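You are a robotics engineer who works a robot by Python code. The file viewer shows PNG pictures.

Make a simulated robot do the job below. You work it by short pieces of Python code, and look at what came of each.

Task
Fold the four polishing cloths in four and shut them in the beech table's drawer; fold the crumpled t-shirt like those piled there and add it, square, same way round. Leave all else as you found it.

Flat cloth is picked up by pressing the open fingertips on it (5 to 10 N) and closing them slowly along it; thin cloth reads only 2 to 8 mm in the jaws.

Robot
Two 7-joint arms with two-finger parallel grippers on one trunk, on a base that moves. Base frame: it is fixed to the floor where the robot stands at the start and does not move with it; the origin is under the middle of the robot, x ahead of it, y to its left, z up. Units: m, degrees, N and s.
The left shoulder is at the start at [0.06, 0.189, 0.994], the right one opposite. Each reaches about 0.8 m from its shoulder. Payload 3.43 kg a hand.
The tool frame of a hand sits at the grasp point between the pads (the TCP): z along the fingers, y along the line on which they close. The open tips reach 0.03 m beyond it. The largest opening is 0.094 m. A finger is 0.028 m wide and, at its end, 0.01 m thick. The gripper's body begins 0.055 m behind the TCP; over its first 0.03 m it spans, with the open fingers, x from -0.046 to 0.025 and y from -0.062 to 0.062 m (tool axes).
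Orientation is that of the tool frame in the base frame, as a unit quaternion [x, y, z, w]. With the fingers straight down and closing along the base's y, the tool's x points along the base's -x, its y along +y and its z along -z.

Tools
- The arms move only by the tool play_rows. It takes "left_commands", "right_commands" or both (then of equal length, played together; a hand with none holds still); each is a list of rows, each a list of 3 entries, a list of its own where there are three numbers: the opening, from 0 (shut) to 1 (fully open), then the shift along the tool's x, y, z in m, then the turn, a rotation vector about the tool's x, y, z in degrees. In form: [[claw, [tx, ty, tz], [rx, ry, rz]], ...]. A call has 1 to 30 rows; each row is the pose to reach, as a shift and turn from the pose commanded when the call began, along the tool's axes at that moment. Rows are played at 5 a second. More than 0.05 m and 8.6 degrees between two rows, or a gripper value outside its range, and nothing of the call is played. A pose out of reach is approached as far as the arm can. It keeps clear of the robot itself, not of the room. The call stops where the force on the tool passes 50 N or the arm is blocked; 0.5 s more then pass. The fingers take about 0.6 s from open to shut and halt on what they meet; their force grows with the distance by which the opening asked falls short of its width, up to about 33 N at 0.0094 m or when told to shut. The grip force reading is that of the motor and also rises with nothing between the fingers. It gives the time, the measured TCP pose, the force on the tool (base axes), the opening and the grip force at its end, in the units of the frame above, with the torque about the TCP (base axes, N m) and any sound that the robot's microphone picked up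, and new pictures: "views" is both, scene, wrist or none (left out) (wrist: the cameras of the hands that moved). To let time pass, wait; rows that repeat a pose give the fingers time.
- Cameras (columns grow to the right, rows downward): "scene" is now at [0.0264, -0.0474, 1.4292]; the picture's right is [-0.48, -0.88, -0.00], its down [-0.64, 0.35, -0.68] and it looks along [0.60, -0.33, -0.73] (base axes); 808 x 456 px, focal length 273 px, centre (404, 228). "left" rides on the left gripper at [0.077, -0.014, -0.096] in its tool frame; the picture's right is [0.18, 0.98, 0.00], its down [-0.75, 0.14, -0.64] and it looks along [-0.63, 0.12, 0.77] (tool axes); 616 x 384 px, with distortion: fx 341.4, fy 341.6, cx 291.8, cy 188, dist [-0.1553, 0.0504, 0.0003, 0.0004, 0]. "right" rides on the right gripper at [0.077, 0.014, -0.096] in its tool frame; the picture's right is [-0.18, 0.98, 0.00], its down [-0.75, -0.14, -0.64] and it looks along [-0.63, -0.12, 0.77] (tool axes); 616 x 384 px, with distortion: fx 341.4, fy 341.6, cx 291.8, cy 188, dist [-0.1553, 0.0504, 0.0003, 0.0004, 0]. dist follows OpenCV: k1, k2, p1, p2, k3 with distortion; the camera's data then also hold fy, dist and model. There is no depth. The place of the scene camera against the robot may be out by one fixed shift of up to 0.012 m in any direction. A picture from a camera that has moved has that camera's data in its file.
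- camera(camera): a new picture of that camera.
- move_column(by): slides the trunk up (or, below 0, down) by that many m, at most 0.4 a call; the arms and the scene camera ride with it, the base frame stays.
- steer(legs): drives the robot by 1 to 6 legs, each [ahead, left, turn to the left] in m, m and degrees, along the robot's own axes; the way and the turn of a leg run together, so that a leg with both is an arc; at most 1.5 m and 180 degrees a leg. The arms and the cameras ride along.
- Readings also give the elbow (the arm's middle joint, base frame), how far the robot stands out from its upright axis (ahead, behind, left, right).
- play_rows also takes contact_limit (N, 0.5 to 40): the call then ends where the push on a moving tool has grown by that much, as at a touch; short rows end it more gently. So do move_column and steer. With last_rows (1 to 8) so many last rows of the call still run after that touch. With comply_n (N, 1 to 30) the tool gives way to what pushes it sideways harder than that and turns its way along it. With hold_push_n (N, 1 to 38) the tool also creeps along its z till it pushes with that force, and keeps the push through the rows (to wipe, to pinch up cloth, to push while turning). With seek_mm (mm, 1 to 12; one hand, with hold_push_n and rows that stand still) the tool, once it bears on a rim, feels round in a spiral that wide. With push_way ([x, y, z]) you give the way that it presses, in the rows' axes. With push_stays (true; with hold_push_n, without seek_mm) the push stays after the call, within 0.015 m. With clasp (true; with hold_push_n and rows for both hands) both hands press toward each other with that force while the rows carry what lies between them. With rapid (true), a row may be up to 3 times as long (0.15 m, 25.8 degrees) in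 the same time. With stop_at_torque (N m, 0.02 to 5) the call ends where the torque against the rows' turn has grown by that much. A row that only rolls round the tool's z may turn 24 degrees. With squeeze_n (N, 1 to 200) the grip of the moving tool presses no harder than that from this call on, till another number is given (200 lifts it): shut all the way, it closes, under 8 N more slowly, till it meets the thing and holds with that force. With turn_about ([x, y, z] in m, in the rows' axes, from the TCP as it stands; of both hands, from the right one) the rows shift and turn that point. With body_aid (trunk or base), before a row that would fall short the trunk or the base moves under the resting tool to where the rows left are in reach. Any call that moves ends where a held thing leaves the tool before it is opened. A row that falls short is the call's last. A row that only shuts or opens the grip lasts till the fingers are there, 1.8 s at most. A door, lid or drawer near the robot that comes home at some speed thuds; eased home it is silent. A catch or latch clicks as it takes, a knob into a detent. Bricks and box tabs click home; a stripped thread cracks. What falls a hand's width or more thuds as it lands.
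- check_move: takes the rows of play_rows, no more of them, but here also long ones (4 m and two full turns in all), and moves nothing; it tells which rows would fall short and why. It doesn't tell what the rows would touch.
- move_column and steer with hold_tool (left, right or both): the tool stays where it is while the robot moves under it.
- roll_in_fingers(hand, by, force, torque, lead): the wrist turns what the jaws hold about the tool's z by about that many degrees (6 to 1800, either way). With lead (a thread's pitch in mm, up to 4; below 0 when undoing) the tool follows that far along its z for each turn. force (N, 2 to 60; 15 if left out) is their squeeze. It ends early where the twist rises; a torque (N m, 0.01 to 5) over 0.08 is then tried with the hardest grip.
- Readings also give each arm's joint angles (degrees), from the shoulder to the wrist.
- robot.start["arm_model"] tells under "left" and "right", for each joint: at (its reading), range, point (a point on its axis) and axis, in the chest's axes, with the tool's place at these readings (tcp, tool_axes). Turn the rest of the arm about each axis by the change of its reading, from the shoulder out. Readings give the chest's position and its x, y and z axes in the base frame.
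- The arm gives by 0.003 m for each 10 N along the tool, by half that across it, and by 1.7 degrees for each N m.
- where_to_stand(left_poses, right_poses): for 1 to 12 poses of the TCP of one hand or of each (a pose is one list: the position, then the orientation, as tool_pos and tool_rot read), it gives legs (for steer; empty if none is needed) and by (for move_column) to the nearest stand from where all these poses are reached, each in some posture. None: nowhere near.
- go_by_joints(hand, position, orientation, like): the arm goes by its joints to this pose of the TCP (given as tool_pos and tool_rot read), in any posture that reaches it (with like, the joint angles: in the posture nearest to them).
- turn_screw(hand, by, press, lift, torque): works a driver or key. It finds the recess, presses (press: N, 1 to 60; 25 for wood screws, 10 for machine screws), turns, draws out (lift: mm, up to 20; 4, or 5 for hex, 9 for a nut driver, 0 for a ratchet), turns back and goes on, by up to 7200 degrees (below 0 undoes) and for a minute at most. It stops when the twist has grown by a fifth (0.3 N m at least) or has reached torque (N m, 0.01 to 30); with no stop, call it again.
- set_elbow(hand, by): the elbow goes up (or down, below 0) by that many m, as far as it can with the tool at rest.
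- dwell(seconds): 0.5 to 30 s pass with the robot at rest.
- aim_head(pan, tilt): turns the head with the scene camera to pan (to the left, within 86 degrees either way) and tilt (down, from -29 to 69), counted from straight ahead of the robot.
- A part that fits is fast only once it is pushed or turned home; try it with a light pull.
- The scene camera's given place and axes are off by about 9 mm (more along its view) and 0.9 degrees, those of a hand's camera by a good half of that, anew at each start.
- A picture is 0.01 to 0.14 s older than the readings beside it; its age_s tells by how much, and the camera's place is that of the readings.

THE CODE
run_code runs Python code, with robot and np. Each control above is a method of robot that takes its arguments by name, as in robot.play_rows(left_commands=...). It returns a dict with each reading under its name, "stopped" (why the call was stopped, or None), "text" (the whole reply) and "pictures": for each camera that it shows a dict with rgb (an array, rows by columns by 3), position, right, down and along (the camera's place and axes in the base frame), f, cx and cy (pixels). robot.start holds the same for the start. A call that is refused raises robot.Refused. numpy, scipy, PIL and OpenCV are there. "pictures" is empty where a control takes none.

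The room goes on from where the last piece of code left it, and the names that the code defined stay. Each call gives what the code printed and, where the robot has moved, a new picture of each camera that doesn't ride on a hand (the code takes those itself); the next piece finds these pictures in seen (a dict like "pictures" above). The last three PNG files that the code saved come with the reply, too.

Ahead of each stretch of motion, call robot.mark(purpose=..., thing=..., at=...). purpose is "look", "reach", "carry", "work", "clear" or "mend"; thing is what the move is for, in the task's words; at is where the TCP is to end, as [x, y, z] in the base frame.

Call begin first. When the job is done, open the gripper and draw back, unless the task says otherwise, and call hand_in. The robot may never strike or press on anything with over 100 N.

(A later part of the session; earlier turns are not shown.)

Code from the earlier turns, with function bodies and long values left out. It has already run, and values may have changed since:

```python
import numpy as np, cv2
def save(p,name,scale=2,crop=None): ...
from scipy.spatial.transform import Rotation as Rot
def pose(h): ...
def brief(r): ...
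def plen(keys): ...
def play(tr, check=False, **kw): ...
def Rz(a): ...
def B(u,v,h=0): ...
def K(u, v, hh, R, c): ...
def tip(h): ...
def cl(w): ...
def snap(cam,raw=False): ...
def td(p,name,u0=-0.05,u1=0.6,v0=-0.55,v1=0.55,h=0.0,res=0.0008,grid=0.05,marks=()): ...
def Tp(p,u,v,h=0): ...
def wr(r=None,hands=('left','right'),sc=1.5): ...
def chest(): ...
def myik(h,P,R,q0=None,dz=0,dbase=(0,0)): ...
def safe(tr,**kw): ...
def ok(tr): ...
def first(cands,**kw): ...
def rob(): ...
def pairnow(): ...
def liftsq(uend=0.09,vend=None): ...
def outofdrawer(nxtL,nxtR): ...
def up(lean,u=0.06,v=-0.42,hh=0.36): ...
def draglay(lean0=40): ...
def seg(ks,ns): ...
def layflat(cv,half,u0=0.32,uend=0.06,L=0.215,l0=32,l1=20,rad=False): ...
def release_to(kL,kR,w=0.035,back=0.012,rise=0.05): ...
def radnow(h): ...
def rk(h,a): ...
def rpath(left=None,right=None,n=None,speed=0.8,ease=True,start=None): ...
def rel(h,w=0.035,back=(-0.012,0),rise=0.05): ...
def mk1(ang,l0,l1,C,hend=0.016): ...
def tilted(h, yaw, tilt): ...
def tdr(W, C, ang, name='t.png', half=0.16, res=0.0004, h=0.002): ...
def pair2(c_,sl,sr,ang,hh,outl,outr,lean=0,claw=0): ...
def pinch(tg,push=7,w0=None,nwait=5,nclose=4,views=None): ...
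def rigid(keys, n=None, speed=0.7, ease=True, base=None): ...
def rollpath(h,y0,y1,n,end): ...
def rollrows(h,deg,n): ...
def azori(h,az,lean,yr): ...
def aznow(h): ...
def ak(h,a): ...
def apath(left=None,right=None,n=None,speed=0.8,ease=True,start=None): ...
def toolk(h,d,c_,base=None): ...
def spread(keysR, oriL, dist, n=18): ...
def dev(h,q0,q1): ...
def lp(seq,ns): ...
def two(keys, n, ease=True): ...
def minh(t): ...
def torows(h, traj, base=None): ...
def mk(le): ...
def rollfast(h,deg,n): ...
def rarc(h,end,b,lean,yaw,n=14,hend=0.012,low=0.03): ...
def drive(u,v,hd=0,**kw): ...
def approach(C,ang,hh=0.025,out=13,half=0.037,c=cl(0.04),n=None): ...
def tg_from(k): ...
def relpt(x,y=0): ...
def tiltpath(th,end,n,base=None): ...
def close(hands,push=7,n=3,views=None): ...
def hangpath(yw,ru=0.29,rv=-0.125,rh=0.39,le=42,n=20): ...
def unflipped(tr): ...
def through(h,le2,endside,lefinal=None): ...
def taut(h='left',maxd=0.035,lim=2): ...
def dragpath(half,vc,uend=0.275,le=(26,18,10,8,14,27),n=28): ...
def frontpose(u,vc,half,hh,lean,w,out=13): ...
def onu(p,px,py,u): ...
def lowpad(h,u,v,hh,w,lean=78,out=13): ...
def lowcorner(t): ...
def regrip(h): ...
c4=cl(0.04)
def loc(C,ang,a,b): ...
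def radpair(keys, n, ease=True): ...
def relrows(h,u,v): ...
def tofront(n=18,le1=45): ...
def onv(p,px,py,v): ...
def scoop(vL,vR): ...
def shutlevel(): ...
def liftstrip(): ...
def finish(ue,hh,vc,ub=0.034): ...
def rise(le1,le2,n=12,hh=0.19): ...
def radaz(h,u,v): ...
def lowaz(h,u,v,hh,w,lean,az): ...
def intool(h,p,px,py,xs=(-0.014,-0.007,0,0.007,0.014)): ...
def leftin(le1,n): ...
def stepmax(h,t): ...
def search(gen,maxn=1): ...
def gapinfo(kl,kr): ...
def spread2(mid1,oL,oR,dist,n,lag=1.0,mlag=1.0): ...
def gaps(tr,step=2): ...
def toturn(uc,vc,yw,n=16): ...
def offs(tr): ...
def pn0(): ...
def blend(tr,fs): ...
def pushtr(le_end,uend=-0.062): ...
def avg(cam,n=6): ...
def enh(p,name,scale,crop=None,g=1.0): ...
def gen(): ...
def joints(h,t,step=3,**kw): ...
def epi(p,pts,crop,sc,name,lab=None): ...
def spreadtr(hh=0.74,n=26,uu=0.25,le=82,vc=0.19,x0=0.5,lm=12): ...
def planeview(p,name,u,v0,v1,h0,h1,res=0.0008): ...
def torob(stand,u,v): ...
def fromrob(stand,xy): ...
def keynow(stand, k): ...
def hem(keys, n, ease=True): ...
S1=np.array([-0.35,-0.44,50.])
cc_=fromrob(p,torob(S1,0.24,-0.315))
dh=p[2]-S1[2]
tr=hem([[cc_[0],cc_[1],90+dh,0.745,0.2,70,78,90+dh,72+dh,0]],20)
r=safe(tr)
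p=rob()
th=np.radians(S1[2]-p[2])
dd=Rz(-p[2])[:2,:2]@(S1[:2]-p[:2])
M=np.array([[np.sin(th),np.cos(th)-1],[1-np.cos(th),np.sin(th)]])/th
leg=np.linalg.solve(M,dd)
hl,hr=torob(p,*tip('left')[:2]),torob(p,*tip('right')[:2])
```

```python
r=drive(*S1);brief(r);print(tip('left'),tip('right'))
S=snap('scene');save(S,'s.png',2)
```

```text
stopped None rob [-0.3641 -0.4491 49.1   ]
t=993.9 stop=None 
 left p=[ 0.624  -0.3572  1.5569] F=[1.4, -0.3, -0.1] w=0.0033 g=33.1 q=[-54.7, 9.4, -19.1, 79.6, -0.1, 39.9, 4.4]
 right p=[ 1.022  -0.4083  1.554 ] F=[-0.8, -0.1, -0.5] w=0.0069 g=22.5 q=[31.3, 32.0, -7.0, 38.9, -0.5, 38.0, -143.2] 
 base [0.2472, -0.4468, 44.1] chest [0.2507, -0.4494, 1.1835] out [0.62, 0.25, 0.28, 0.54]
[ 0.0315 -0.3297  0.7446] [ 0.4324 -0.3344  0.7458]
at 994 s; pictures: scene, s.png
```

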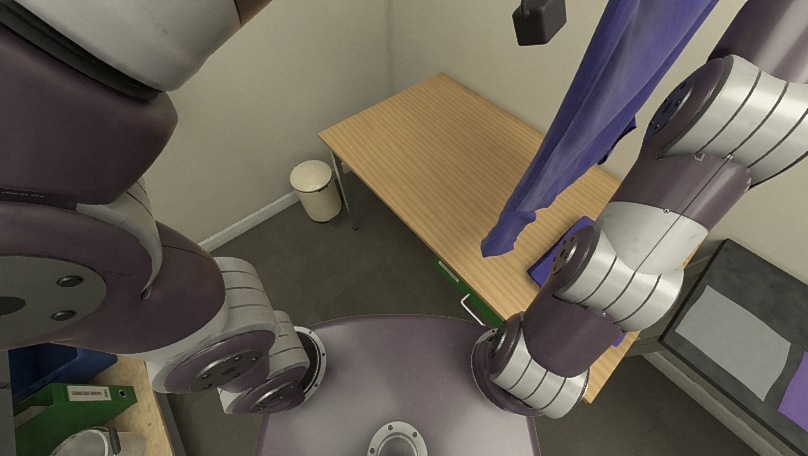

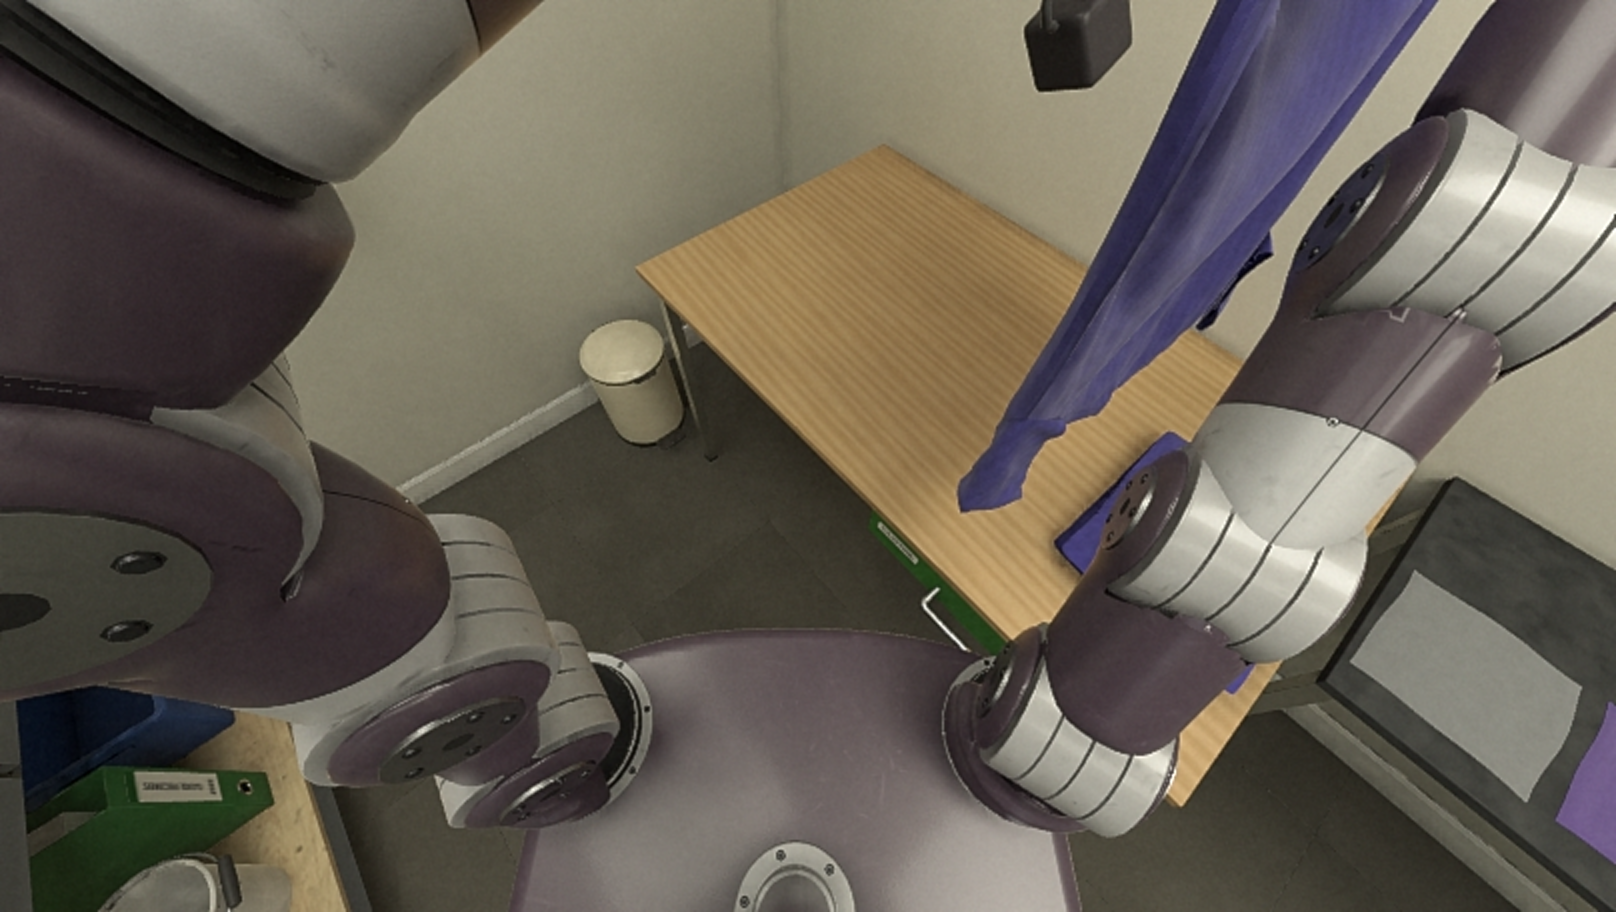

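```python
print(Tp(S,318.5,134.5,0),Tp(S,590,402,0),Tp(S,500,314,0),Tp(S,441.5,73,0),'shelf',Tp(S,160,400,-0.3),Tp(S,160,400,0))
def gen():
    for v1,h1,lr in((-0.135,0.50,66),(-0.145,0.51,68),(-0.155,0.52,70)):
        yield (v1,h1,lr),hem([[0.24,-0.315,90,0.68,0.2,64,76,90,74,0],[0.24,v1,90,h1,0.2,48,lr,90,80,0]],14)
f=search(gen())
for h in('left','right'): print(joints(h,f[0][1][h],4)[-1])
robot.mark(purpose='work',thing='crumpled t-shirt',at=[float(x) for x in f[0][1]['right'][-1][0]])
r=play(f[0][1]);brief(r);S=snap('scene');save(S,'s.png',2)
```

```text
[0.0059 0.5308 0.    ] [-0.003  -0.7597 -0.    ] [-0.0025 -0.4762  0.    ] [0.7517 0.5221 0.    ] shelf [-0.9869  0.0872 -0.3   ] [-0.8119 -0.057  -0.    ]
found [(-0.135, 0.5, 66)]
(13, [-33, 12, -6, 99, 0, 27, -16], np.float64(0.0), np.float64(0.0))
(13, [17, 43, 4, 48, 0, 20, -137], np.float64(0.0), np.float64(0.0))
t=999.1 stop=None 
 left p=[ 0.6551 -0.174   1.3226] F=[1.1, -0.4, -0.2] w=0.0033 g=33.0 q=[-33.1, 11.0, -6.1, 99.6, -0.2, 27.2, -16.0]
 right p=[ 1.0515 -0.2169  1.315 ] F=[-0.9, 0.2, 0.0] w=0.0069 g=23.1 q=[16.8, 41.8, 4.8, 47.9, 0.6, 19.2, -138.2] 
 base [0.2472, -0.4468, 44.1] chest [0.2508, -0.4485, 1.1834] out [0.77, 0.25, 0.28, 0.45] left joints allow a turn about the tool's z of: [150.0, -190.0] right joints allow a turn about the tool's z of: [310.0, -30.0]
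at 999 s; pictures: scene, s.png
```

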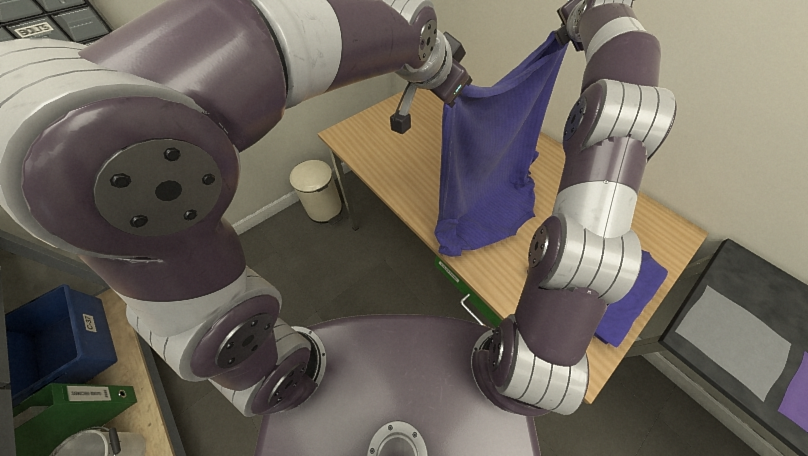

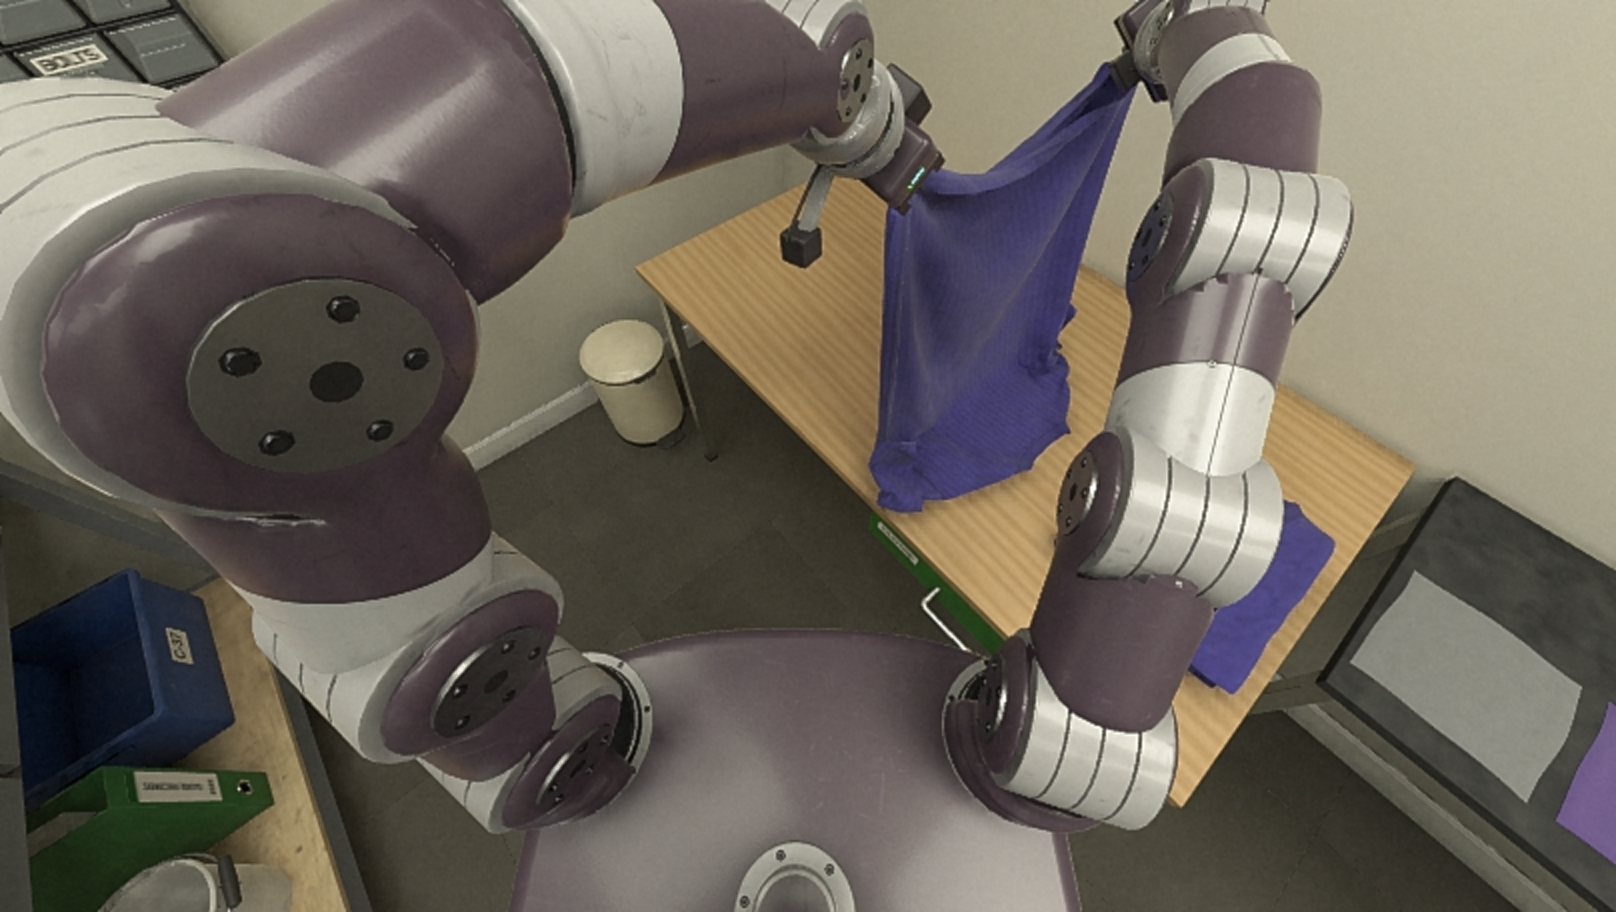

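```python
robot.mark(purpose='work',thing='crumpled t-shirt',at=[float(x) for x in B(0.44,0.08,0.3)])
r=drive(-0.34,-0.235,rob()[2],hold_tool='both');brief(r);print(tip('left'),tip('right'))
def gen():
    for v1,h1,lr in((0.09,0.28,52),(0.08,0.29,55),(0.06,0.31,58)):
        yield (v1,h1,lr),hem([[0.24,v1,90,h1,0.21,30,lr,90,84,0]],12)
f=search(gen())
for h in('left','right'): print(joints(h,f[0][1][h],4)[-1])
r=play(f[0][1]);brief(r);S=snap('scene');save(S,'s.png',2)
```

```text
stopped None rob [-0.358  -0.3708 49.    ]
t=1002.0 stop=None 
 left p=[ 0.6556 -0.1741  1.3222] F=[1.2, -0.1, -0.4] w=0.0033 g=33.1 q=[-45.5, 6.6, -4.9, 103.8, -19.9, 28.4, 9.9]
 right p=[ 1.0519 -0.2178  1.3144] F=[-0.8, 0.2, 0.0] w=0.0069 g=23.3 q=[24.0, 25.5, 17.1, 59.2, 28.8, 14.0, -168.7] 
 base [0.2601, -0.3693, 44.0] chest [0.2663, -0.3731, 1.1834] out [0.71, 0.25, 0.28, 0.49] cut short: leg 1
[ 0.0404 -0.1357  0.5002] [ 0.4407 -0.1361  0.5002]
found []
Traceback (most recent call last):
  File "code328", line 7, in <module>
    for h in('left','right'): print(joints(h,f[0][1][h],4)[-1])
                                             ~^^^
IndexError: list index out of range
at 1003 s; pictures: scene
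```

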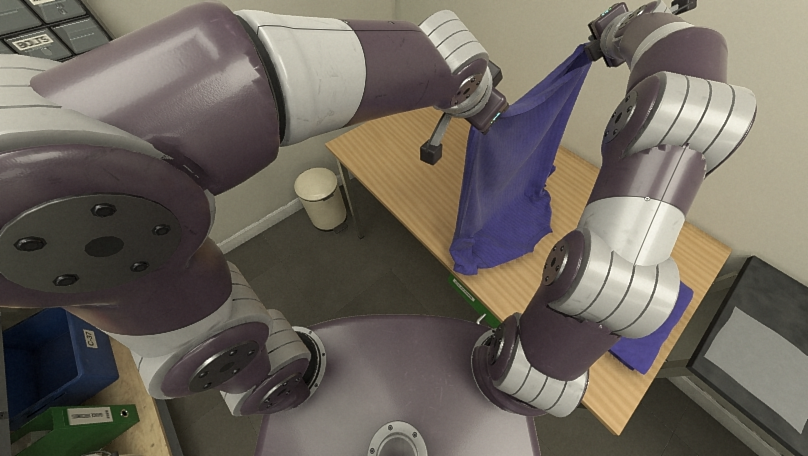

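```python
def yk(h,a):
    # [u,v,h,az,lean,yaw,claw], yaw in the table frame
    return K(a[0],a[1],a[2],azori(h,a[3],a[4],a[5]-a[3]),a[6])
def ynow(h):
    a=aznow(h)
    if a[4]<2: 
        b=radnow(h);return [*a[:3],radaz(h,*a[:2]),b[3],b[4],a[6]]
    y=(a[5]+a[3]+180)%360-180
    return [*a[:5],y,a[6]]
def ypath(left=None,right=None,n=12,ease=True,start=None,sync=False):
    KS={h:np.array([(start or {}).get(h,ynow(h))]+[list(k) for k in ks],float) for h,ks in(('left',left),('right',right)) if ks}
    D={h:np.r_[0,np.cumsum([max(plen([yk(h,a),yk(h,b)]),abs(a[6]-b[6])*2,0.05) for a,b in zip(k[:-1],k[1:])])] for h,k in KS.items()}
    if sync: m=np.r_[0,np.cumsum(np.max([np.diff(d) for d in D.values()],0))];D={h:m for h in D}
    t=np.arange(1,n+1)/n
    if ease:t=0.6*t+0.4*(3*t*t-2*t**3)
    return {h:[yk(h,[np.interp(x*D[h][-1],D[h],k[:,j]) for j in range(7)]) for x in t] for h,k in KS.items()}
def simdrive(keys,du,dv):
    # joints while the base moves under resting tools
    for h,k in keys.items():
        q=None;o=[]
        for f_ in np.linspace(0,1,5):
            q,e,a=myik(h,k[0],k[1],q0=q,dbase=(du*f_,dv*f_));o.append(([int(x) for x in q],float(e),float(a)))
        print(h,o[0],o[2],o[-1])
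print(ynow('left'),ynow('right'),radaz('left',0.03,-0.06),radaz('right',0.45,-0.06))
tr=ypath(left=[[0.03,-0.065,0.43,15,35,90,0]],right=[[0.445,-0.065,0.43,22,56,62,0]],n=6)
print(ok(tr)[1][:300]);simdrive({h:t[-1] for h,t in tr.items()},0.02,0.2)
```

```text
[np.float64(0.040423303063909746), np.float64(-0.13568710335240086), np.float64(0.5001673322614181), np.float64(16.05293092886061), np.float64(48.1059242913248), np.float64(89.85187213793813), np.float64(0.0)] [np.float64(0.4407069917996662), np.float64(-0.13614505010045283), np.float64(0.5002364037435162), np.float64(32.44185334334498), np.float64(66.08046936405594), np.float64(80.05465928661488), np.float64(0.0)] 16.614352399021918 32.294750646015245
every row is in reach
left ([-33, 15, -4, 99, 2, 35, -17], 0.0, 0.0) ([-48, 10, -2, 104, -14, 35, 8], 0.0, 0.0) ([-65, 10, -2, 103, -27, 40, 32], 0.0, 0.0)
right ([13, 44, 15, 35, -22, 32, -103], 0.0, 0.0) ([22, 24, 26, 57, -13, 18, -115], 0.0, 0.0) ([34, 8, 40, 62, 21, 16, -154], 0.0, 0.0)
at 1003 s; pictures: scene
```

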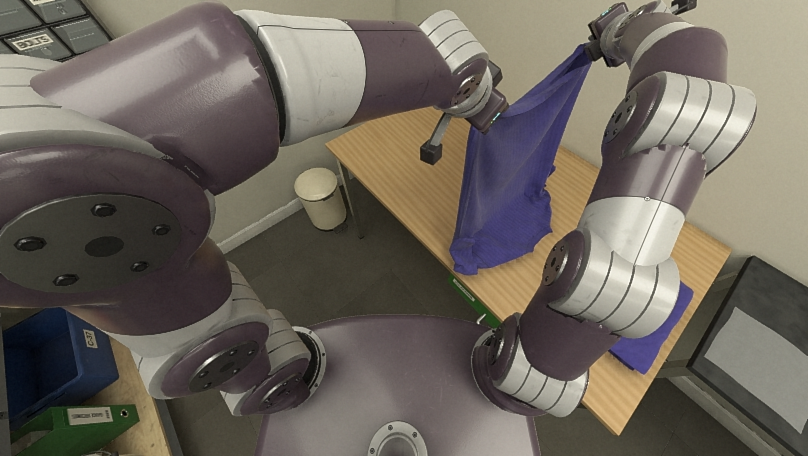

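```python
tr=ypath(left=[[0.03,-0.065,0.43,10,35,90,0]],right=[[0.445,-0.065,0.43,21,55,60,0]],n=6)
r=safe(tr)
r=drive(-0.335,-0.18,rob()[2],hold_tool='both');brief(r);print(tip('left'),tip('right'))
S=snap('scene');save(S,'s.png',2)
```

```text
t=1004.6 stop=None 
 left p=[ 0.6552 -0.1002  1.257 ] F=[0.9, -0.2, -0.5] w=0.0033 g=33.0 q=[-30.9, 14.3, -3.4, 99.5, 8.1, 34.8, -23.3]
 right p=[ 1.0629 -0.1409  1.2489] F=[-0.8, 0.2, 0.3] w=0.0069 g=23.0 q=[12.8, 48.8, 3.1, 43.3, -23.6, 33.0, -99.8] 
 base [0.2601, -0.3694, 44.0] chest [0.2664, -0.3721, 1.1834] out [0.77, 0.25, 0.28, 0.43] left joints allow a turn about the tool's z of: [140.0, -190.0] right joints allow a turn about the tool's z of: [280.0, -70.0]
tips [ 0.0292 -0.0652  0.4305] [ 0.4448 -0.0646  0.4297]
stopped None rob [-0.3291 -0.1814 49.1   ]
t=1009.6 stop=None 
 left p=[ 0.6574 -0.0989  1.2565] F=[1.1, -0.3, -0.3] w=0.0033 g=32.8 q=[-61.8, 7.6, -1.0, 105.5, -21.7, 36.8, 26.7]
 right p=[ 1.0641 -0.1405  1.2486] F=[-0.8, 0.3, -0.1] w=0.0069 g=22.4 q=[31.8, 18.6, 16.2, 78.7, 13.6, 11.9, -144.4] 
 base [0.3054, -0.1832, 44.1] chest [0.3063, -0.1837, 1.1833] out [0.61, 0.25, 0.28, 0.54]
[ 0.0312 -0.0638  0.43  ] [ 0.4459 -0.0642  0.4293]
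at 1010 s; pictures: scene, s.png
```

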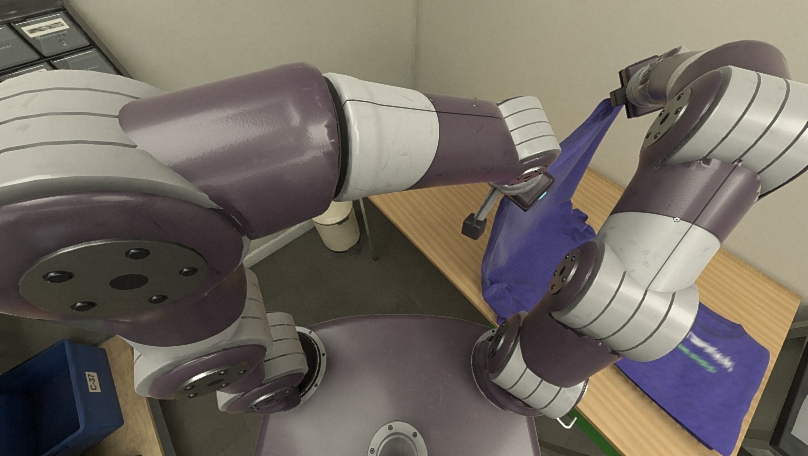

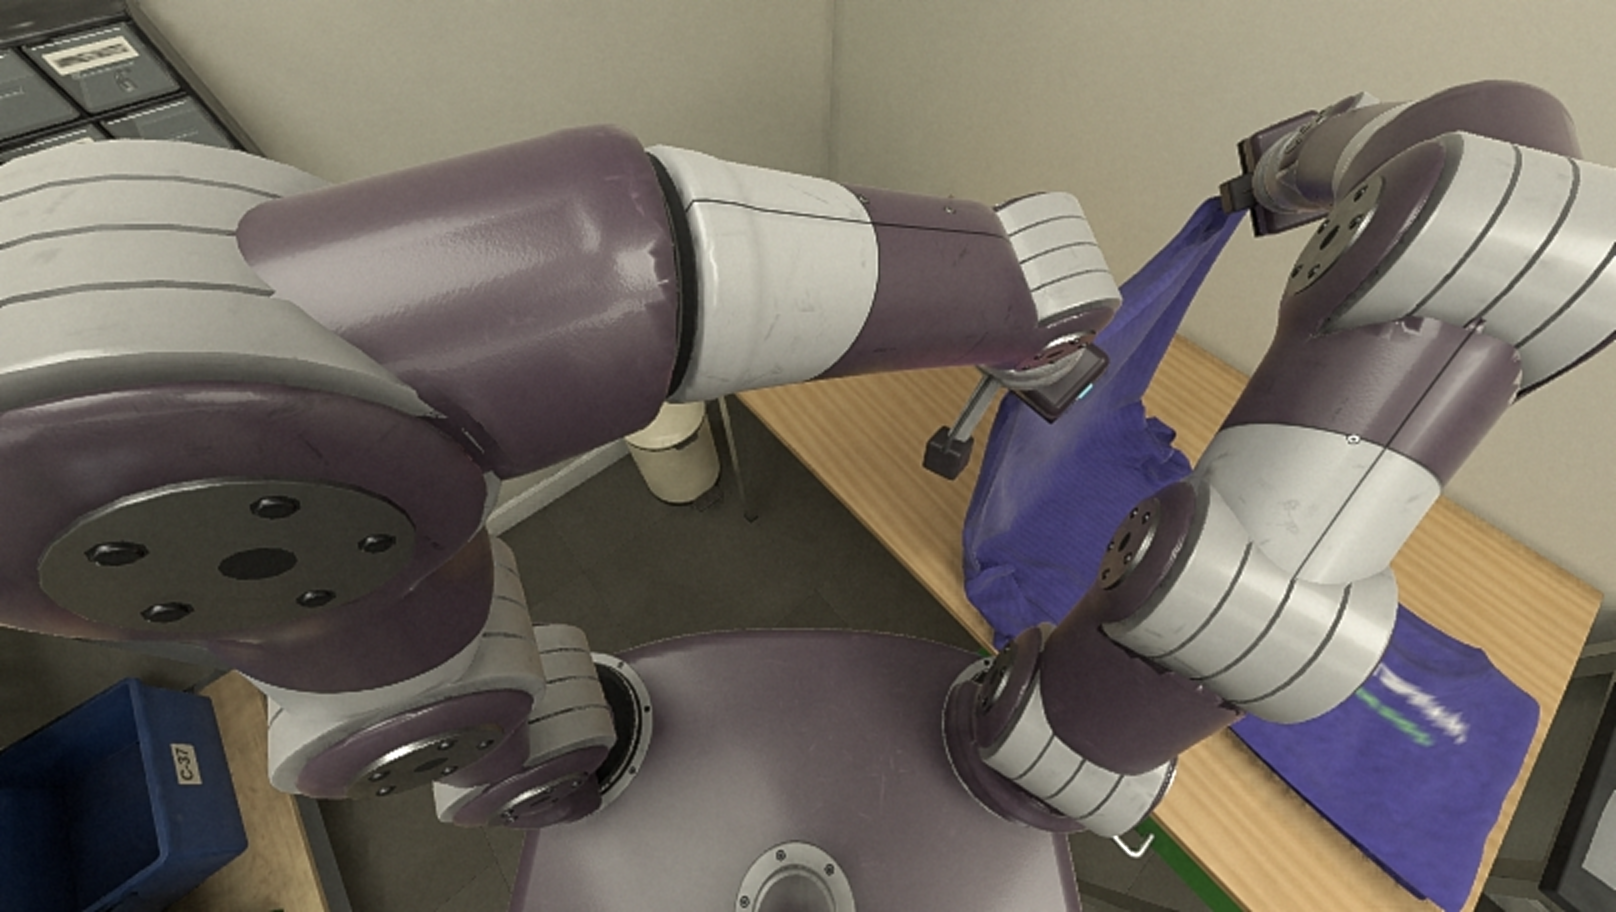

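```python
def gen():
    for v1,h1,lr in((0.14,0.22,44),(0.14,0.22,48),(0.12,0.24,48),(0.10,0.26,50)):
        yield (v1,h1,lr),ypath(left=[[0.037,v1,h1,10,18,90,0]],right=[[0.457,v1,h1,22,lr,62,0]],n=12)
f=search(gen());tr=f[0][1];simdrive({h:t[-1] for h,t in tr.items()},0.005,0.21)
r=safe(tr)
r=drive(-0.325,0.025,rob()[2],hold_tool='both');brief(r);print(tip('left'),tip('right'))
S=snap('scene');save(S,'s.png',2);W=wr()
```

```text
found [(0.14, 0.22, 44)]
left ([-30, 31, 9, 96, 7, 26, -25], 0.0, 0.0) ([-44, 27, 11, 102, -4, 22, -2], 0.0, 0.0) ([-59, 26, 12, 101, -15, 24, 23], 0.0, 0.0)
right ([12, 63, 11, 39, -24, 26, -97], 0.0, 0.0) ([22, 45, 22, 61, -23, 10, -103], 0.0, 0.0) ([33, 25, 52, 50, 25, 10, -159], 0.0, 0.0)
t=1012.7 stop=None 
 left p=[0.6887 0.1054 1.0511] F=[1.0, -0.7, 0.1] w=0.0033 g=33.1 q=[-29.7, 31.0, 8.0, 98.0, 6.8, 24.8, -25.2]
 right p=[1.0962 0.064  1.0437] F=[-0.6, 0.3, 0.2] w=0.0069 g=22.5 q=[12.1, 62.4, 9.9, 42.1, -25.8, 24.5, -95.5] 
 base [0.3054, -0.1832, 44.1] chest [0.3073, -0.1821, 1.1834] out [0.77, 0.25, 0.28, 0.43] left joints allow a turn about the tool's z of: [140.0, -200.0] right joints allow a turn about the tool's z of: [280.0, -70.0]
tips [0.0369 0.1411 0.2206] [0.4565 0.1416 0.2202]
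stopped None rob [-0.3324 -0.045  49.1   ]
t=1016.4 stop=None 
 left p=[0.6877 0.1031 1.0511] F=[1.3, 0.0, -0.1] w=0.0033 g=33.0 q=[-49.0, 26.2, 10.6, 103.6, -8.5, 21.7, 7.3]
 right p=[1.0953 0.0609 1.0442] F=[-0.7, -0.1, -0.1] w=0.0069 g=23.0 q=[25.1, 43.7, 16.6, 71.3, -18.1, 4.3, -110.7] 
 base [0.314, -0.047, 44.1] chest [0.3208, -0.0465, 1.1834] out [0.67, 0.26, 0.28, 0.52] cut short: leg 1
[0.0361 0.1387 0.2206] [0.4559 0.1385 0.2207]
at 1018 s; pictures: scene, s.png, w.png
```

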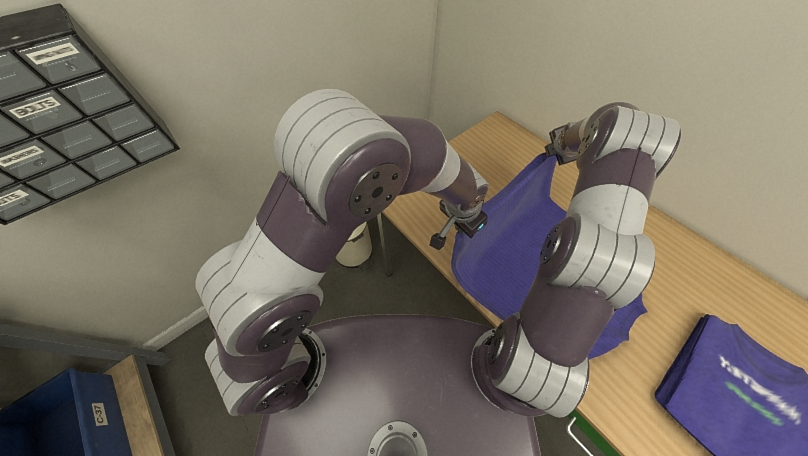

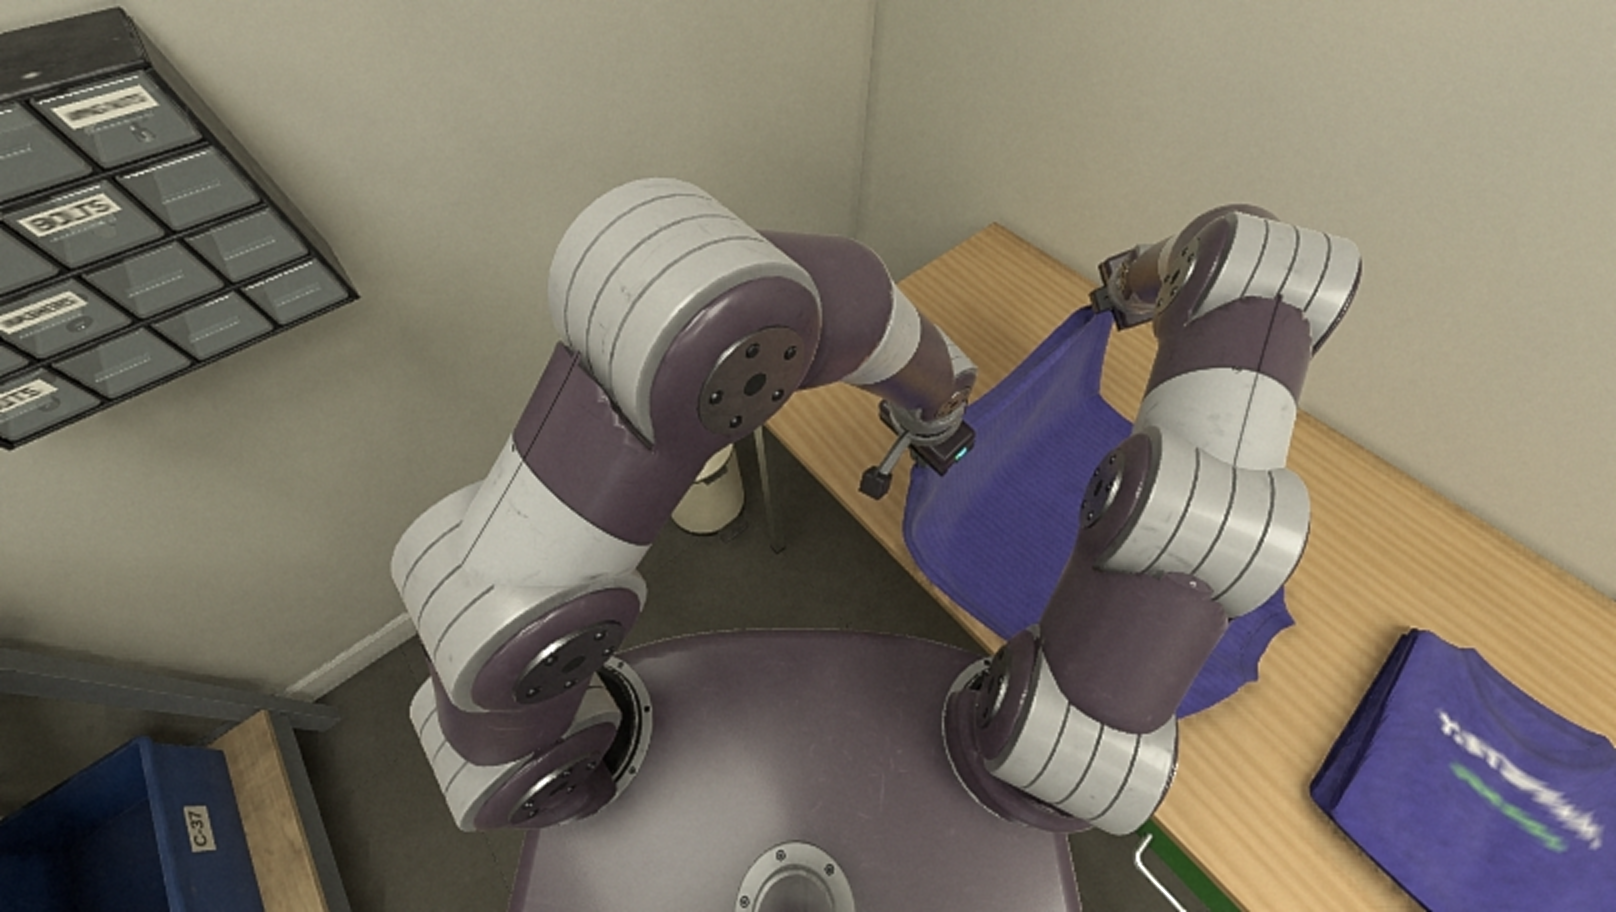

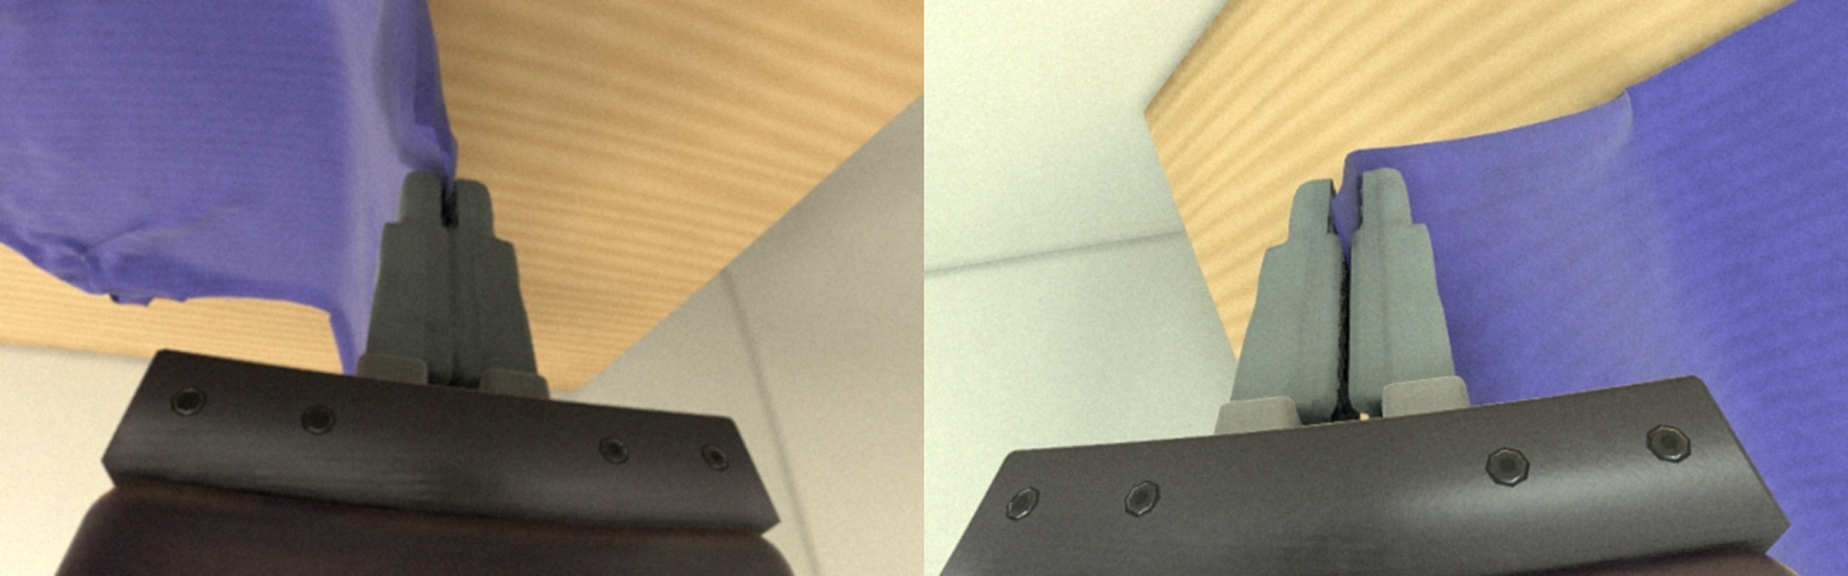

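```python
def gen():
    for v1,h1,lr in((0.22,0.14,33),(0.22,0.14,36),(0.20,0.16,36),(0.20,0.16,40)):
        yield (v1,h1,lr),ypath(left=[[0.037,v1,h1,8,10,90,0]],right=[[0.457,v1,h1,22,lr,66,0]],n=6)
f=search(gen());tr=f[0][1];simdrive({h:t[-1] for h,t in tr.items()},0.01,0.15)
```

```text
found [(0.22, 0.14, 33)]
left ([-37, 41, 11, 93, 2, 25, -13], 0.0, 0.0) ([-47, 39, 12, 96, -3, 23, 0], 0.0, 0.0) ([-57, 39, 12, 96, -7, 24, 14], 0.0, 0.0)
right ([18, 72, 3, 44, -11, 28, -117], 0.0, 0.0) ([24, 59, 11, 60, -5, 17, -127], 0.0, 0.0) ([32, 50, 19, 67, 14, 11, -152], 0.0, 0.0)
at 1018 s; pictures: scene
```

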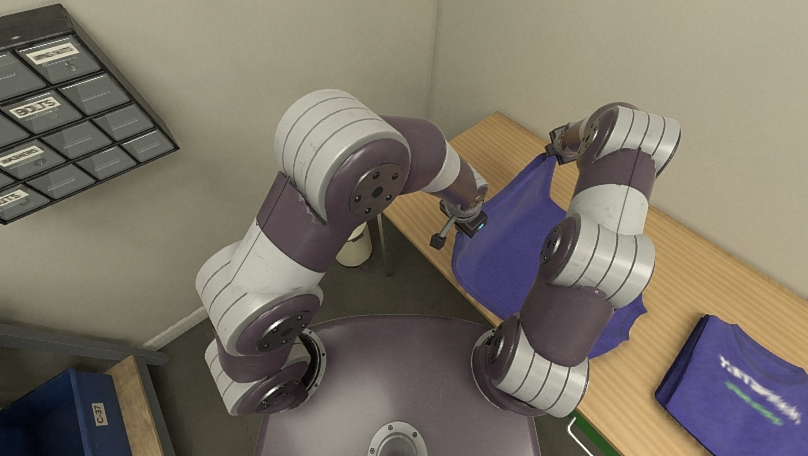

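```python
r=first([ypath(left=[[0.037,0.22,0.14,8,10,90,0]],right=[[0.457,0.22,0.14,21,lr,66,0]],n=6) for lr in (29,31,33)])
r=drive(-0.322,0.10,rob()[2],hold_tool='both');brief(r);print(tip('left'),tip('right'))
v1=min(0.37,rob()[1]+0.27)
def gen():
    for lr in (24,27,30,33):
        yield (v1,lr),ypath(left=[[0.037,v1,0.025,8,5,90,0]],right=[[0.457,v1,0.025,28,lr,80,0]],n=9)
f=search(gen())
if f and v1>0.34:
    r=safe(f[0][1])
S=snap('scene');save(S,'s.png',2);W=wr()
```

```text
variant 0
t=1019.3 stop=None 
 left p=[0.6998 0.1849 0.9717] F=[0.8, -0.2, 0.3] w=0.0033 g=33.1 q=[-37.3, 40.7, 11.0, 92.8, 1.3, 25.6, -12.7]
 right p=[1.1095 0.1449 0.9678] F=[-0.5, 0.0, 0.2] w=0.0069 g=23.1 q=[17.6, 76.5, -1.3, 38.8, -8.7, 37.4, -118.7] 
 base [0.314, -0.047, 44.1] chest [0.3215, -0.0452, 1.1835] out [0.73, 0.26, 0.28, 0.48] left joints allow a turn about the tool's z of: [160.0, -180.0] right joints allow a turn about the tool's z of: [290.0, -50.0]
tips [0.0368 0.2203 0.1401] [0.457  0.2207 0.1396]
stopped None rob [-0.3203  0.0995 49.2   ]
t=1022.8 stop=None 
 left p=[0.6989 0.1844 0.9723] F=[0.8, -0.2, 0.0] w=0.0033 g=32.9 q=[-56.8, 37.6, 13.3, 95.9, -6.7, 23.8, 13.7]
 right p=[1.1085 0.1444 0.9682] F=[-0.7, 0.2, 0.1] w=0.0069 g=22.0 q=[31.1, 53.5, 12.9, 66.9, 4.3, 17.4, -141.6] 
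 base [0.3387, 0.0959, 44.2] chest [0.3433, 0.0973, 1.1835] out [0.62, 0.26, 0.28, 0.57]
[0.0359 0.2198 0.1407] [0.456  0.2201 0.14  ]
found [(np.float64(0.36949060890746344), 30)]
t=1026.3 stop=None 
 left p=[0.7155 0.3333 0.8572] F=[0.8, -0.5, 0.3] w=0.0033 g=33.1 q=[-36.7, 56.6, 14.6, 82.4, 0.7, 21.0, -13.2]
 right p=[1.1228 0.2908 0.8542] F=[-0.9, 0.0, -0.2] w=0.0069 g=22.4 q=[18.2, 92.0, -1.7, 30.5, -3.1, 28.9, -136.8] 
 base [0.3386, 0.0957, 44.2] chest [0.3435, 0.0975, 1.1835] out [0.73, 0.26, 0.28, 0.48] left joints allow a turn about the tool's z of: [160.0, -180.0] right joints allow a turn about the tool's z of: [310.0, -30.0]
tips [0.0372 0.3693 0.0253] [0.4572 0.3691 0.0263]
at 1028 s; pictures: scene, s.png, w.png
```

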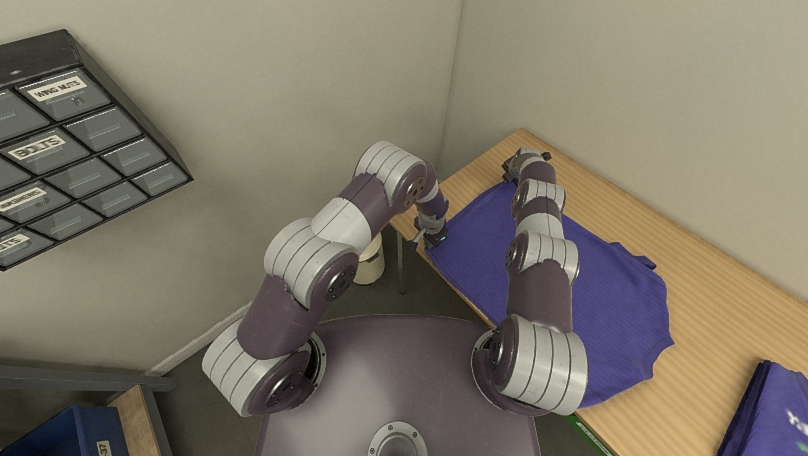

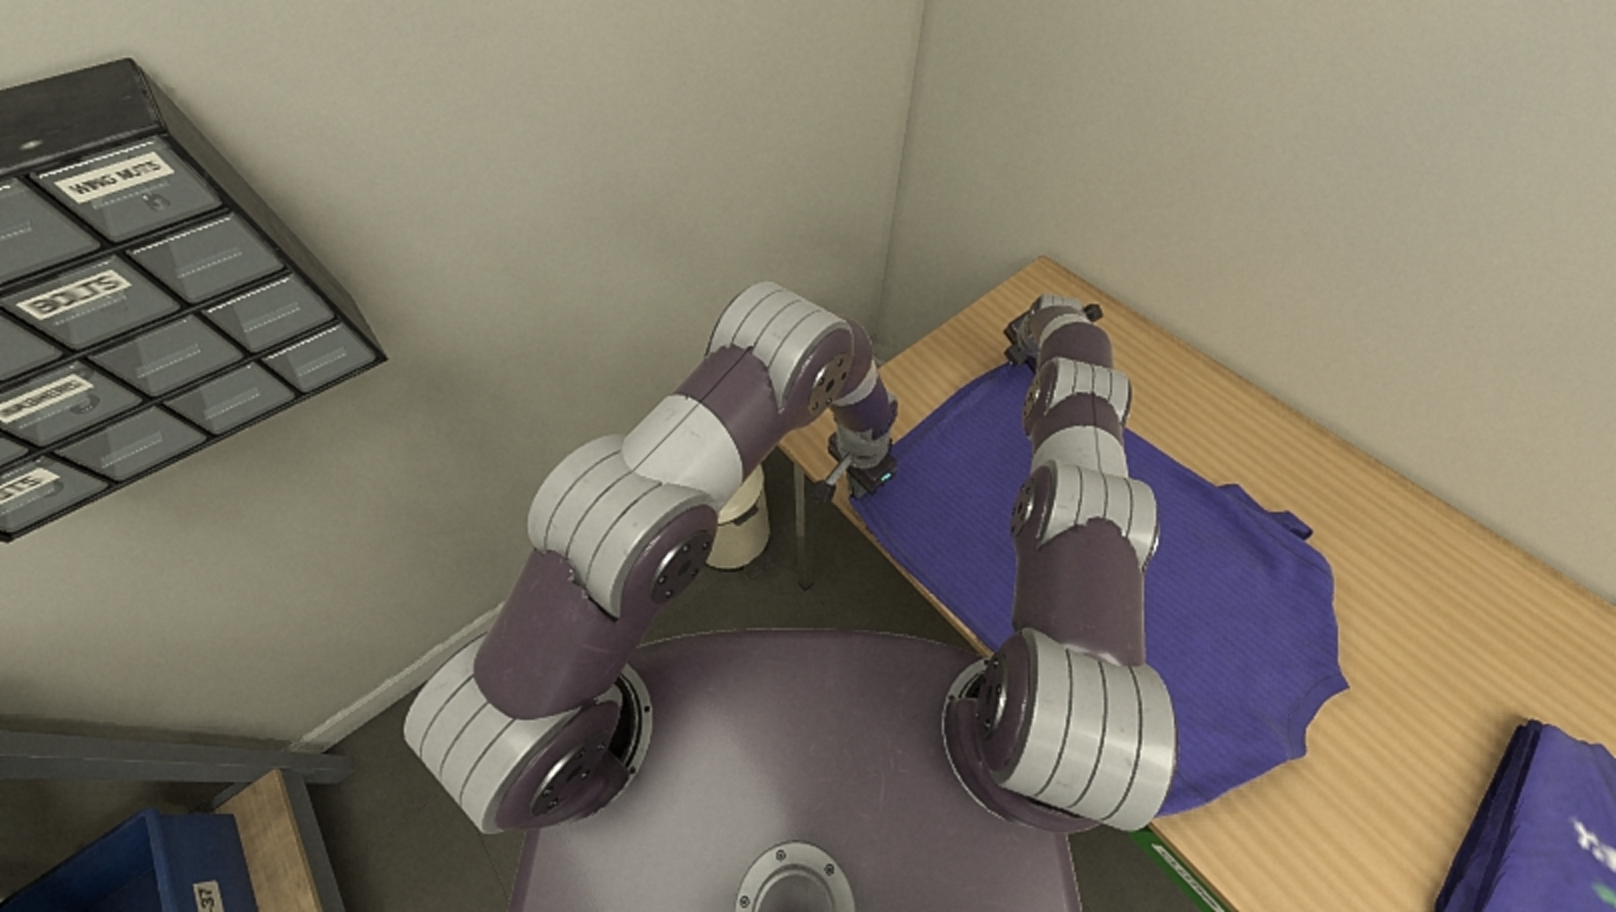

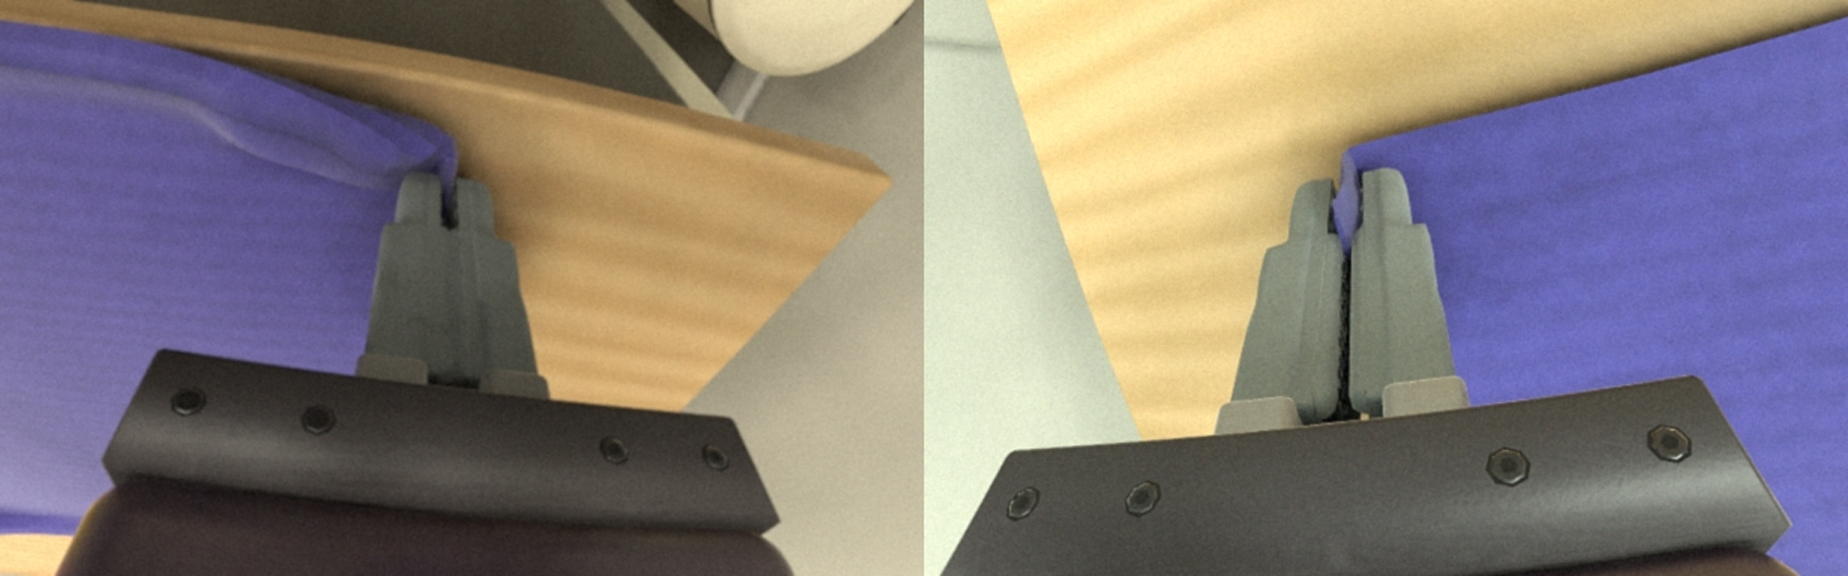

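```python
c26=cl(0.028)
def gen():
    for lr in (33,36,39):
        yield lr,ypath(left=[[0.028,0.377,0.013,8,5,90,0],[0.027,0.379,0.012,8,5,90,cl(0.016)],[0.026,0.39,0.012,8,5,90,c26],[0.026,0.415,0.012,8,5,90,c26],[0.03,0.42,0.04,10,7,90,c26],[0.05,0.40,0.16,14,12,80,c4]],
                       right=[[0.457,0.377,0.017,28,31,80,0],[0.457,0.379,0.016,28,32,80,cl(0.018)],[0.457,0.39,0.016,29,lr-1,80,c26],[0.457,0.415,0.016,30,lr,80,c26],[0.455,0.42,0.045,30,lr+1,80,c26],[0.40,0.30,0.19,27,lr-2,70,c4]],n=20,sync=True,ease=False)
f=search(gen())
robot.mark(purpose='clear',thing='crumpled t-shirt',at=[float(x) for x in f[0][1]['right'][-1][0]])
r=safe(f[0][1])
S=avg('scene',3);W=wr();td(S,'t.png',-0.1,0.65,-0.4,0.55,0.004,0.0007)
```

```text
found [39]
t=1033.3 stop=None 
 left p=[0.7285 0.3625 0.9907] F=[0.6, -0.1, 0.2] w=0.0386 g=0.1 q=[-33.4, 38.5, 12.2, 90.5, 0.7, 27.1, -26.3]
 right p=[1.0566 0.2265 1.0155] F=[-0.4, 0.0, 0.2] w=0.0373 g=0.2 q=[21.5, 39.0, 19.9, 79.0, -4.0, 5.2, -128.8] 
 base [0.3386, 0.0957, 44.2] chest [0.3433, 0.0976, 1.1835] out [0.65, 0.26, 0.28, 0.47] left joints allow a turn about the tool's z of: [140.0, -200.0] right joints allow a turn about the tool's z of: [300.0, -60.0]
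tips [0.0507 0.4005 0.1593] [0.3995 0.3003 0.1895]
at 1033 s; pictures: scene, w.png, t.png
```

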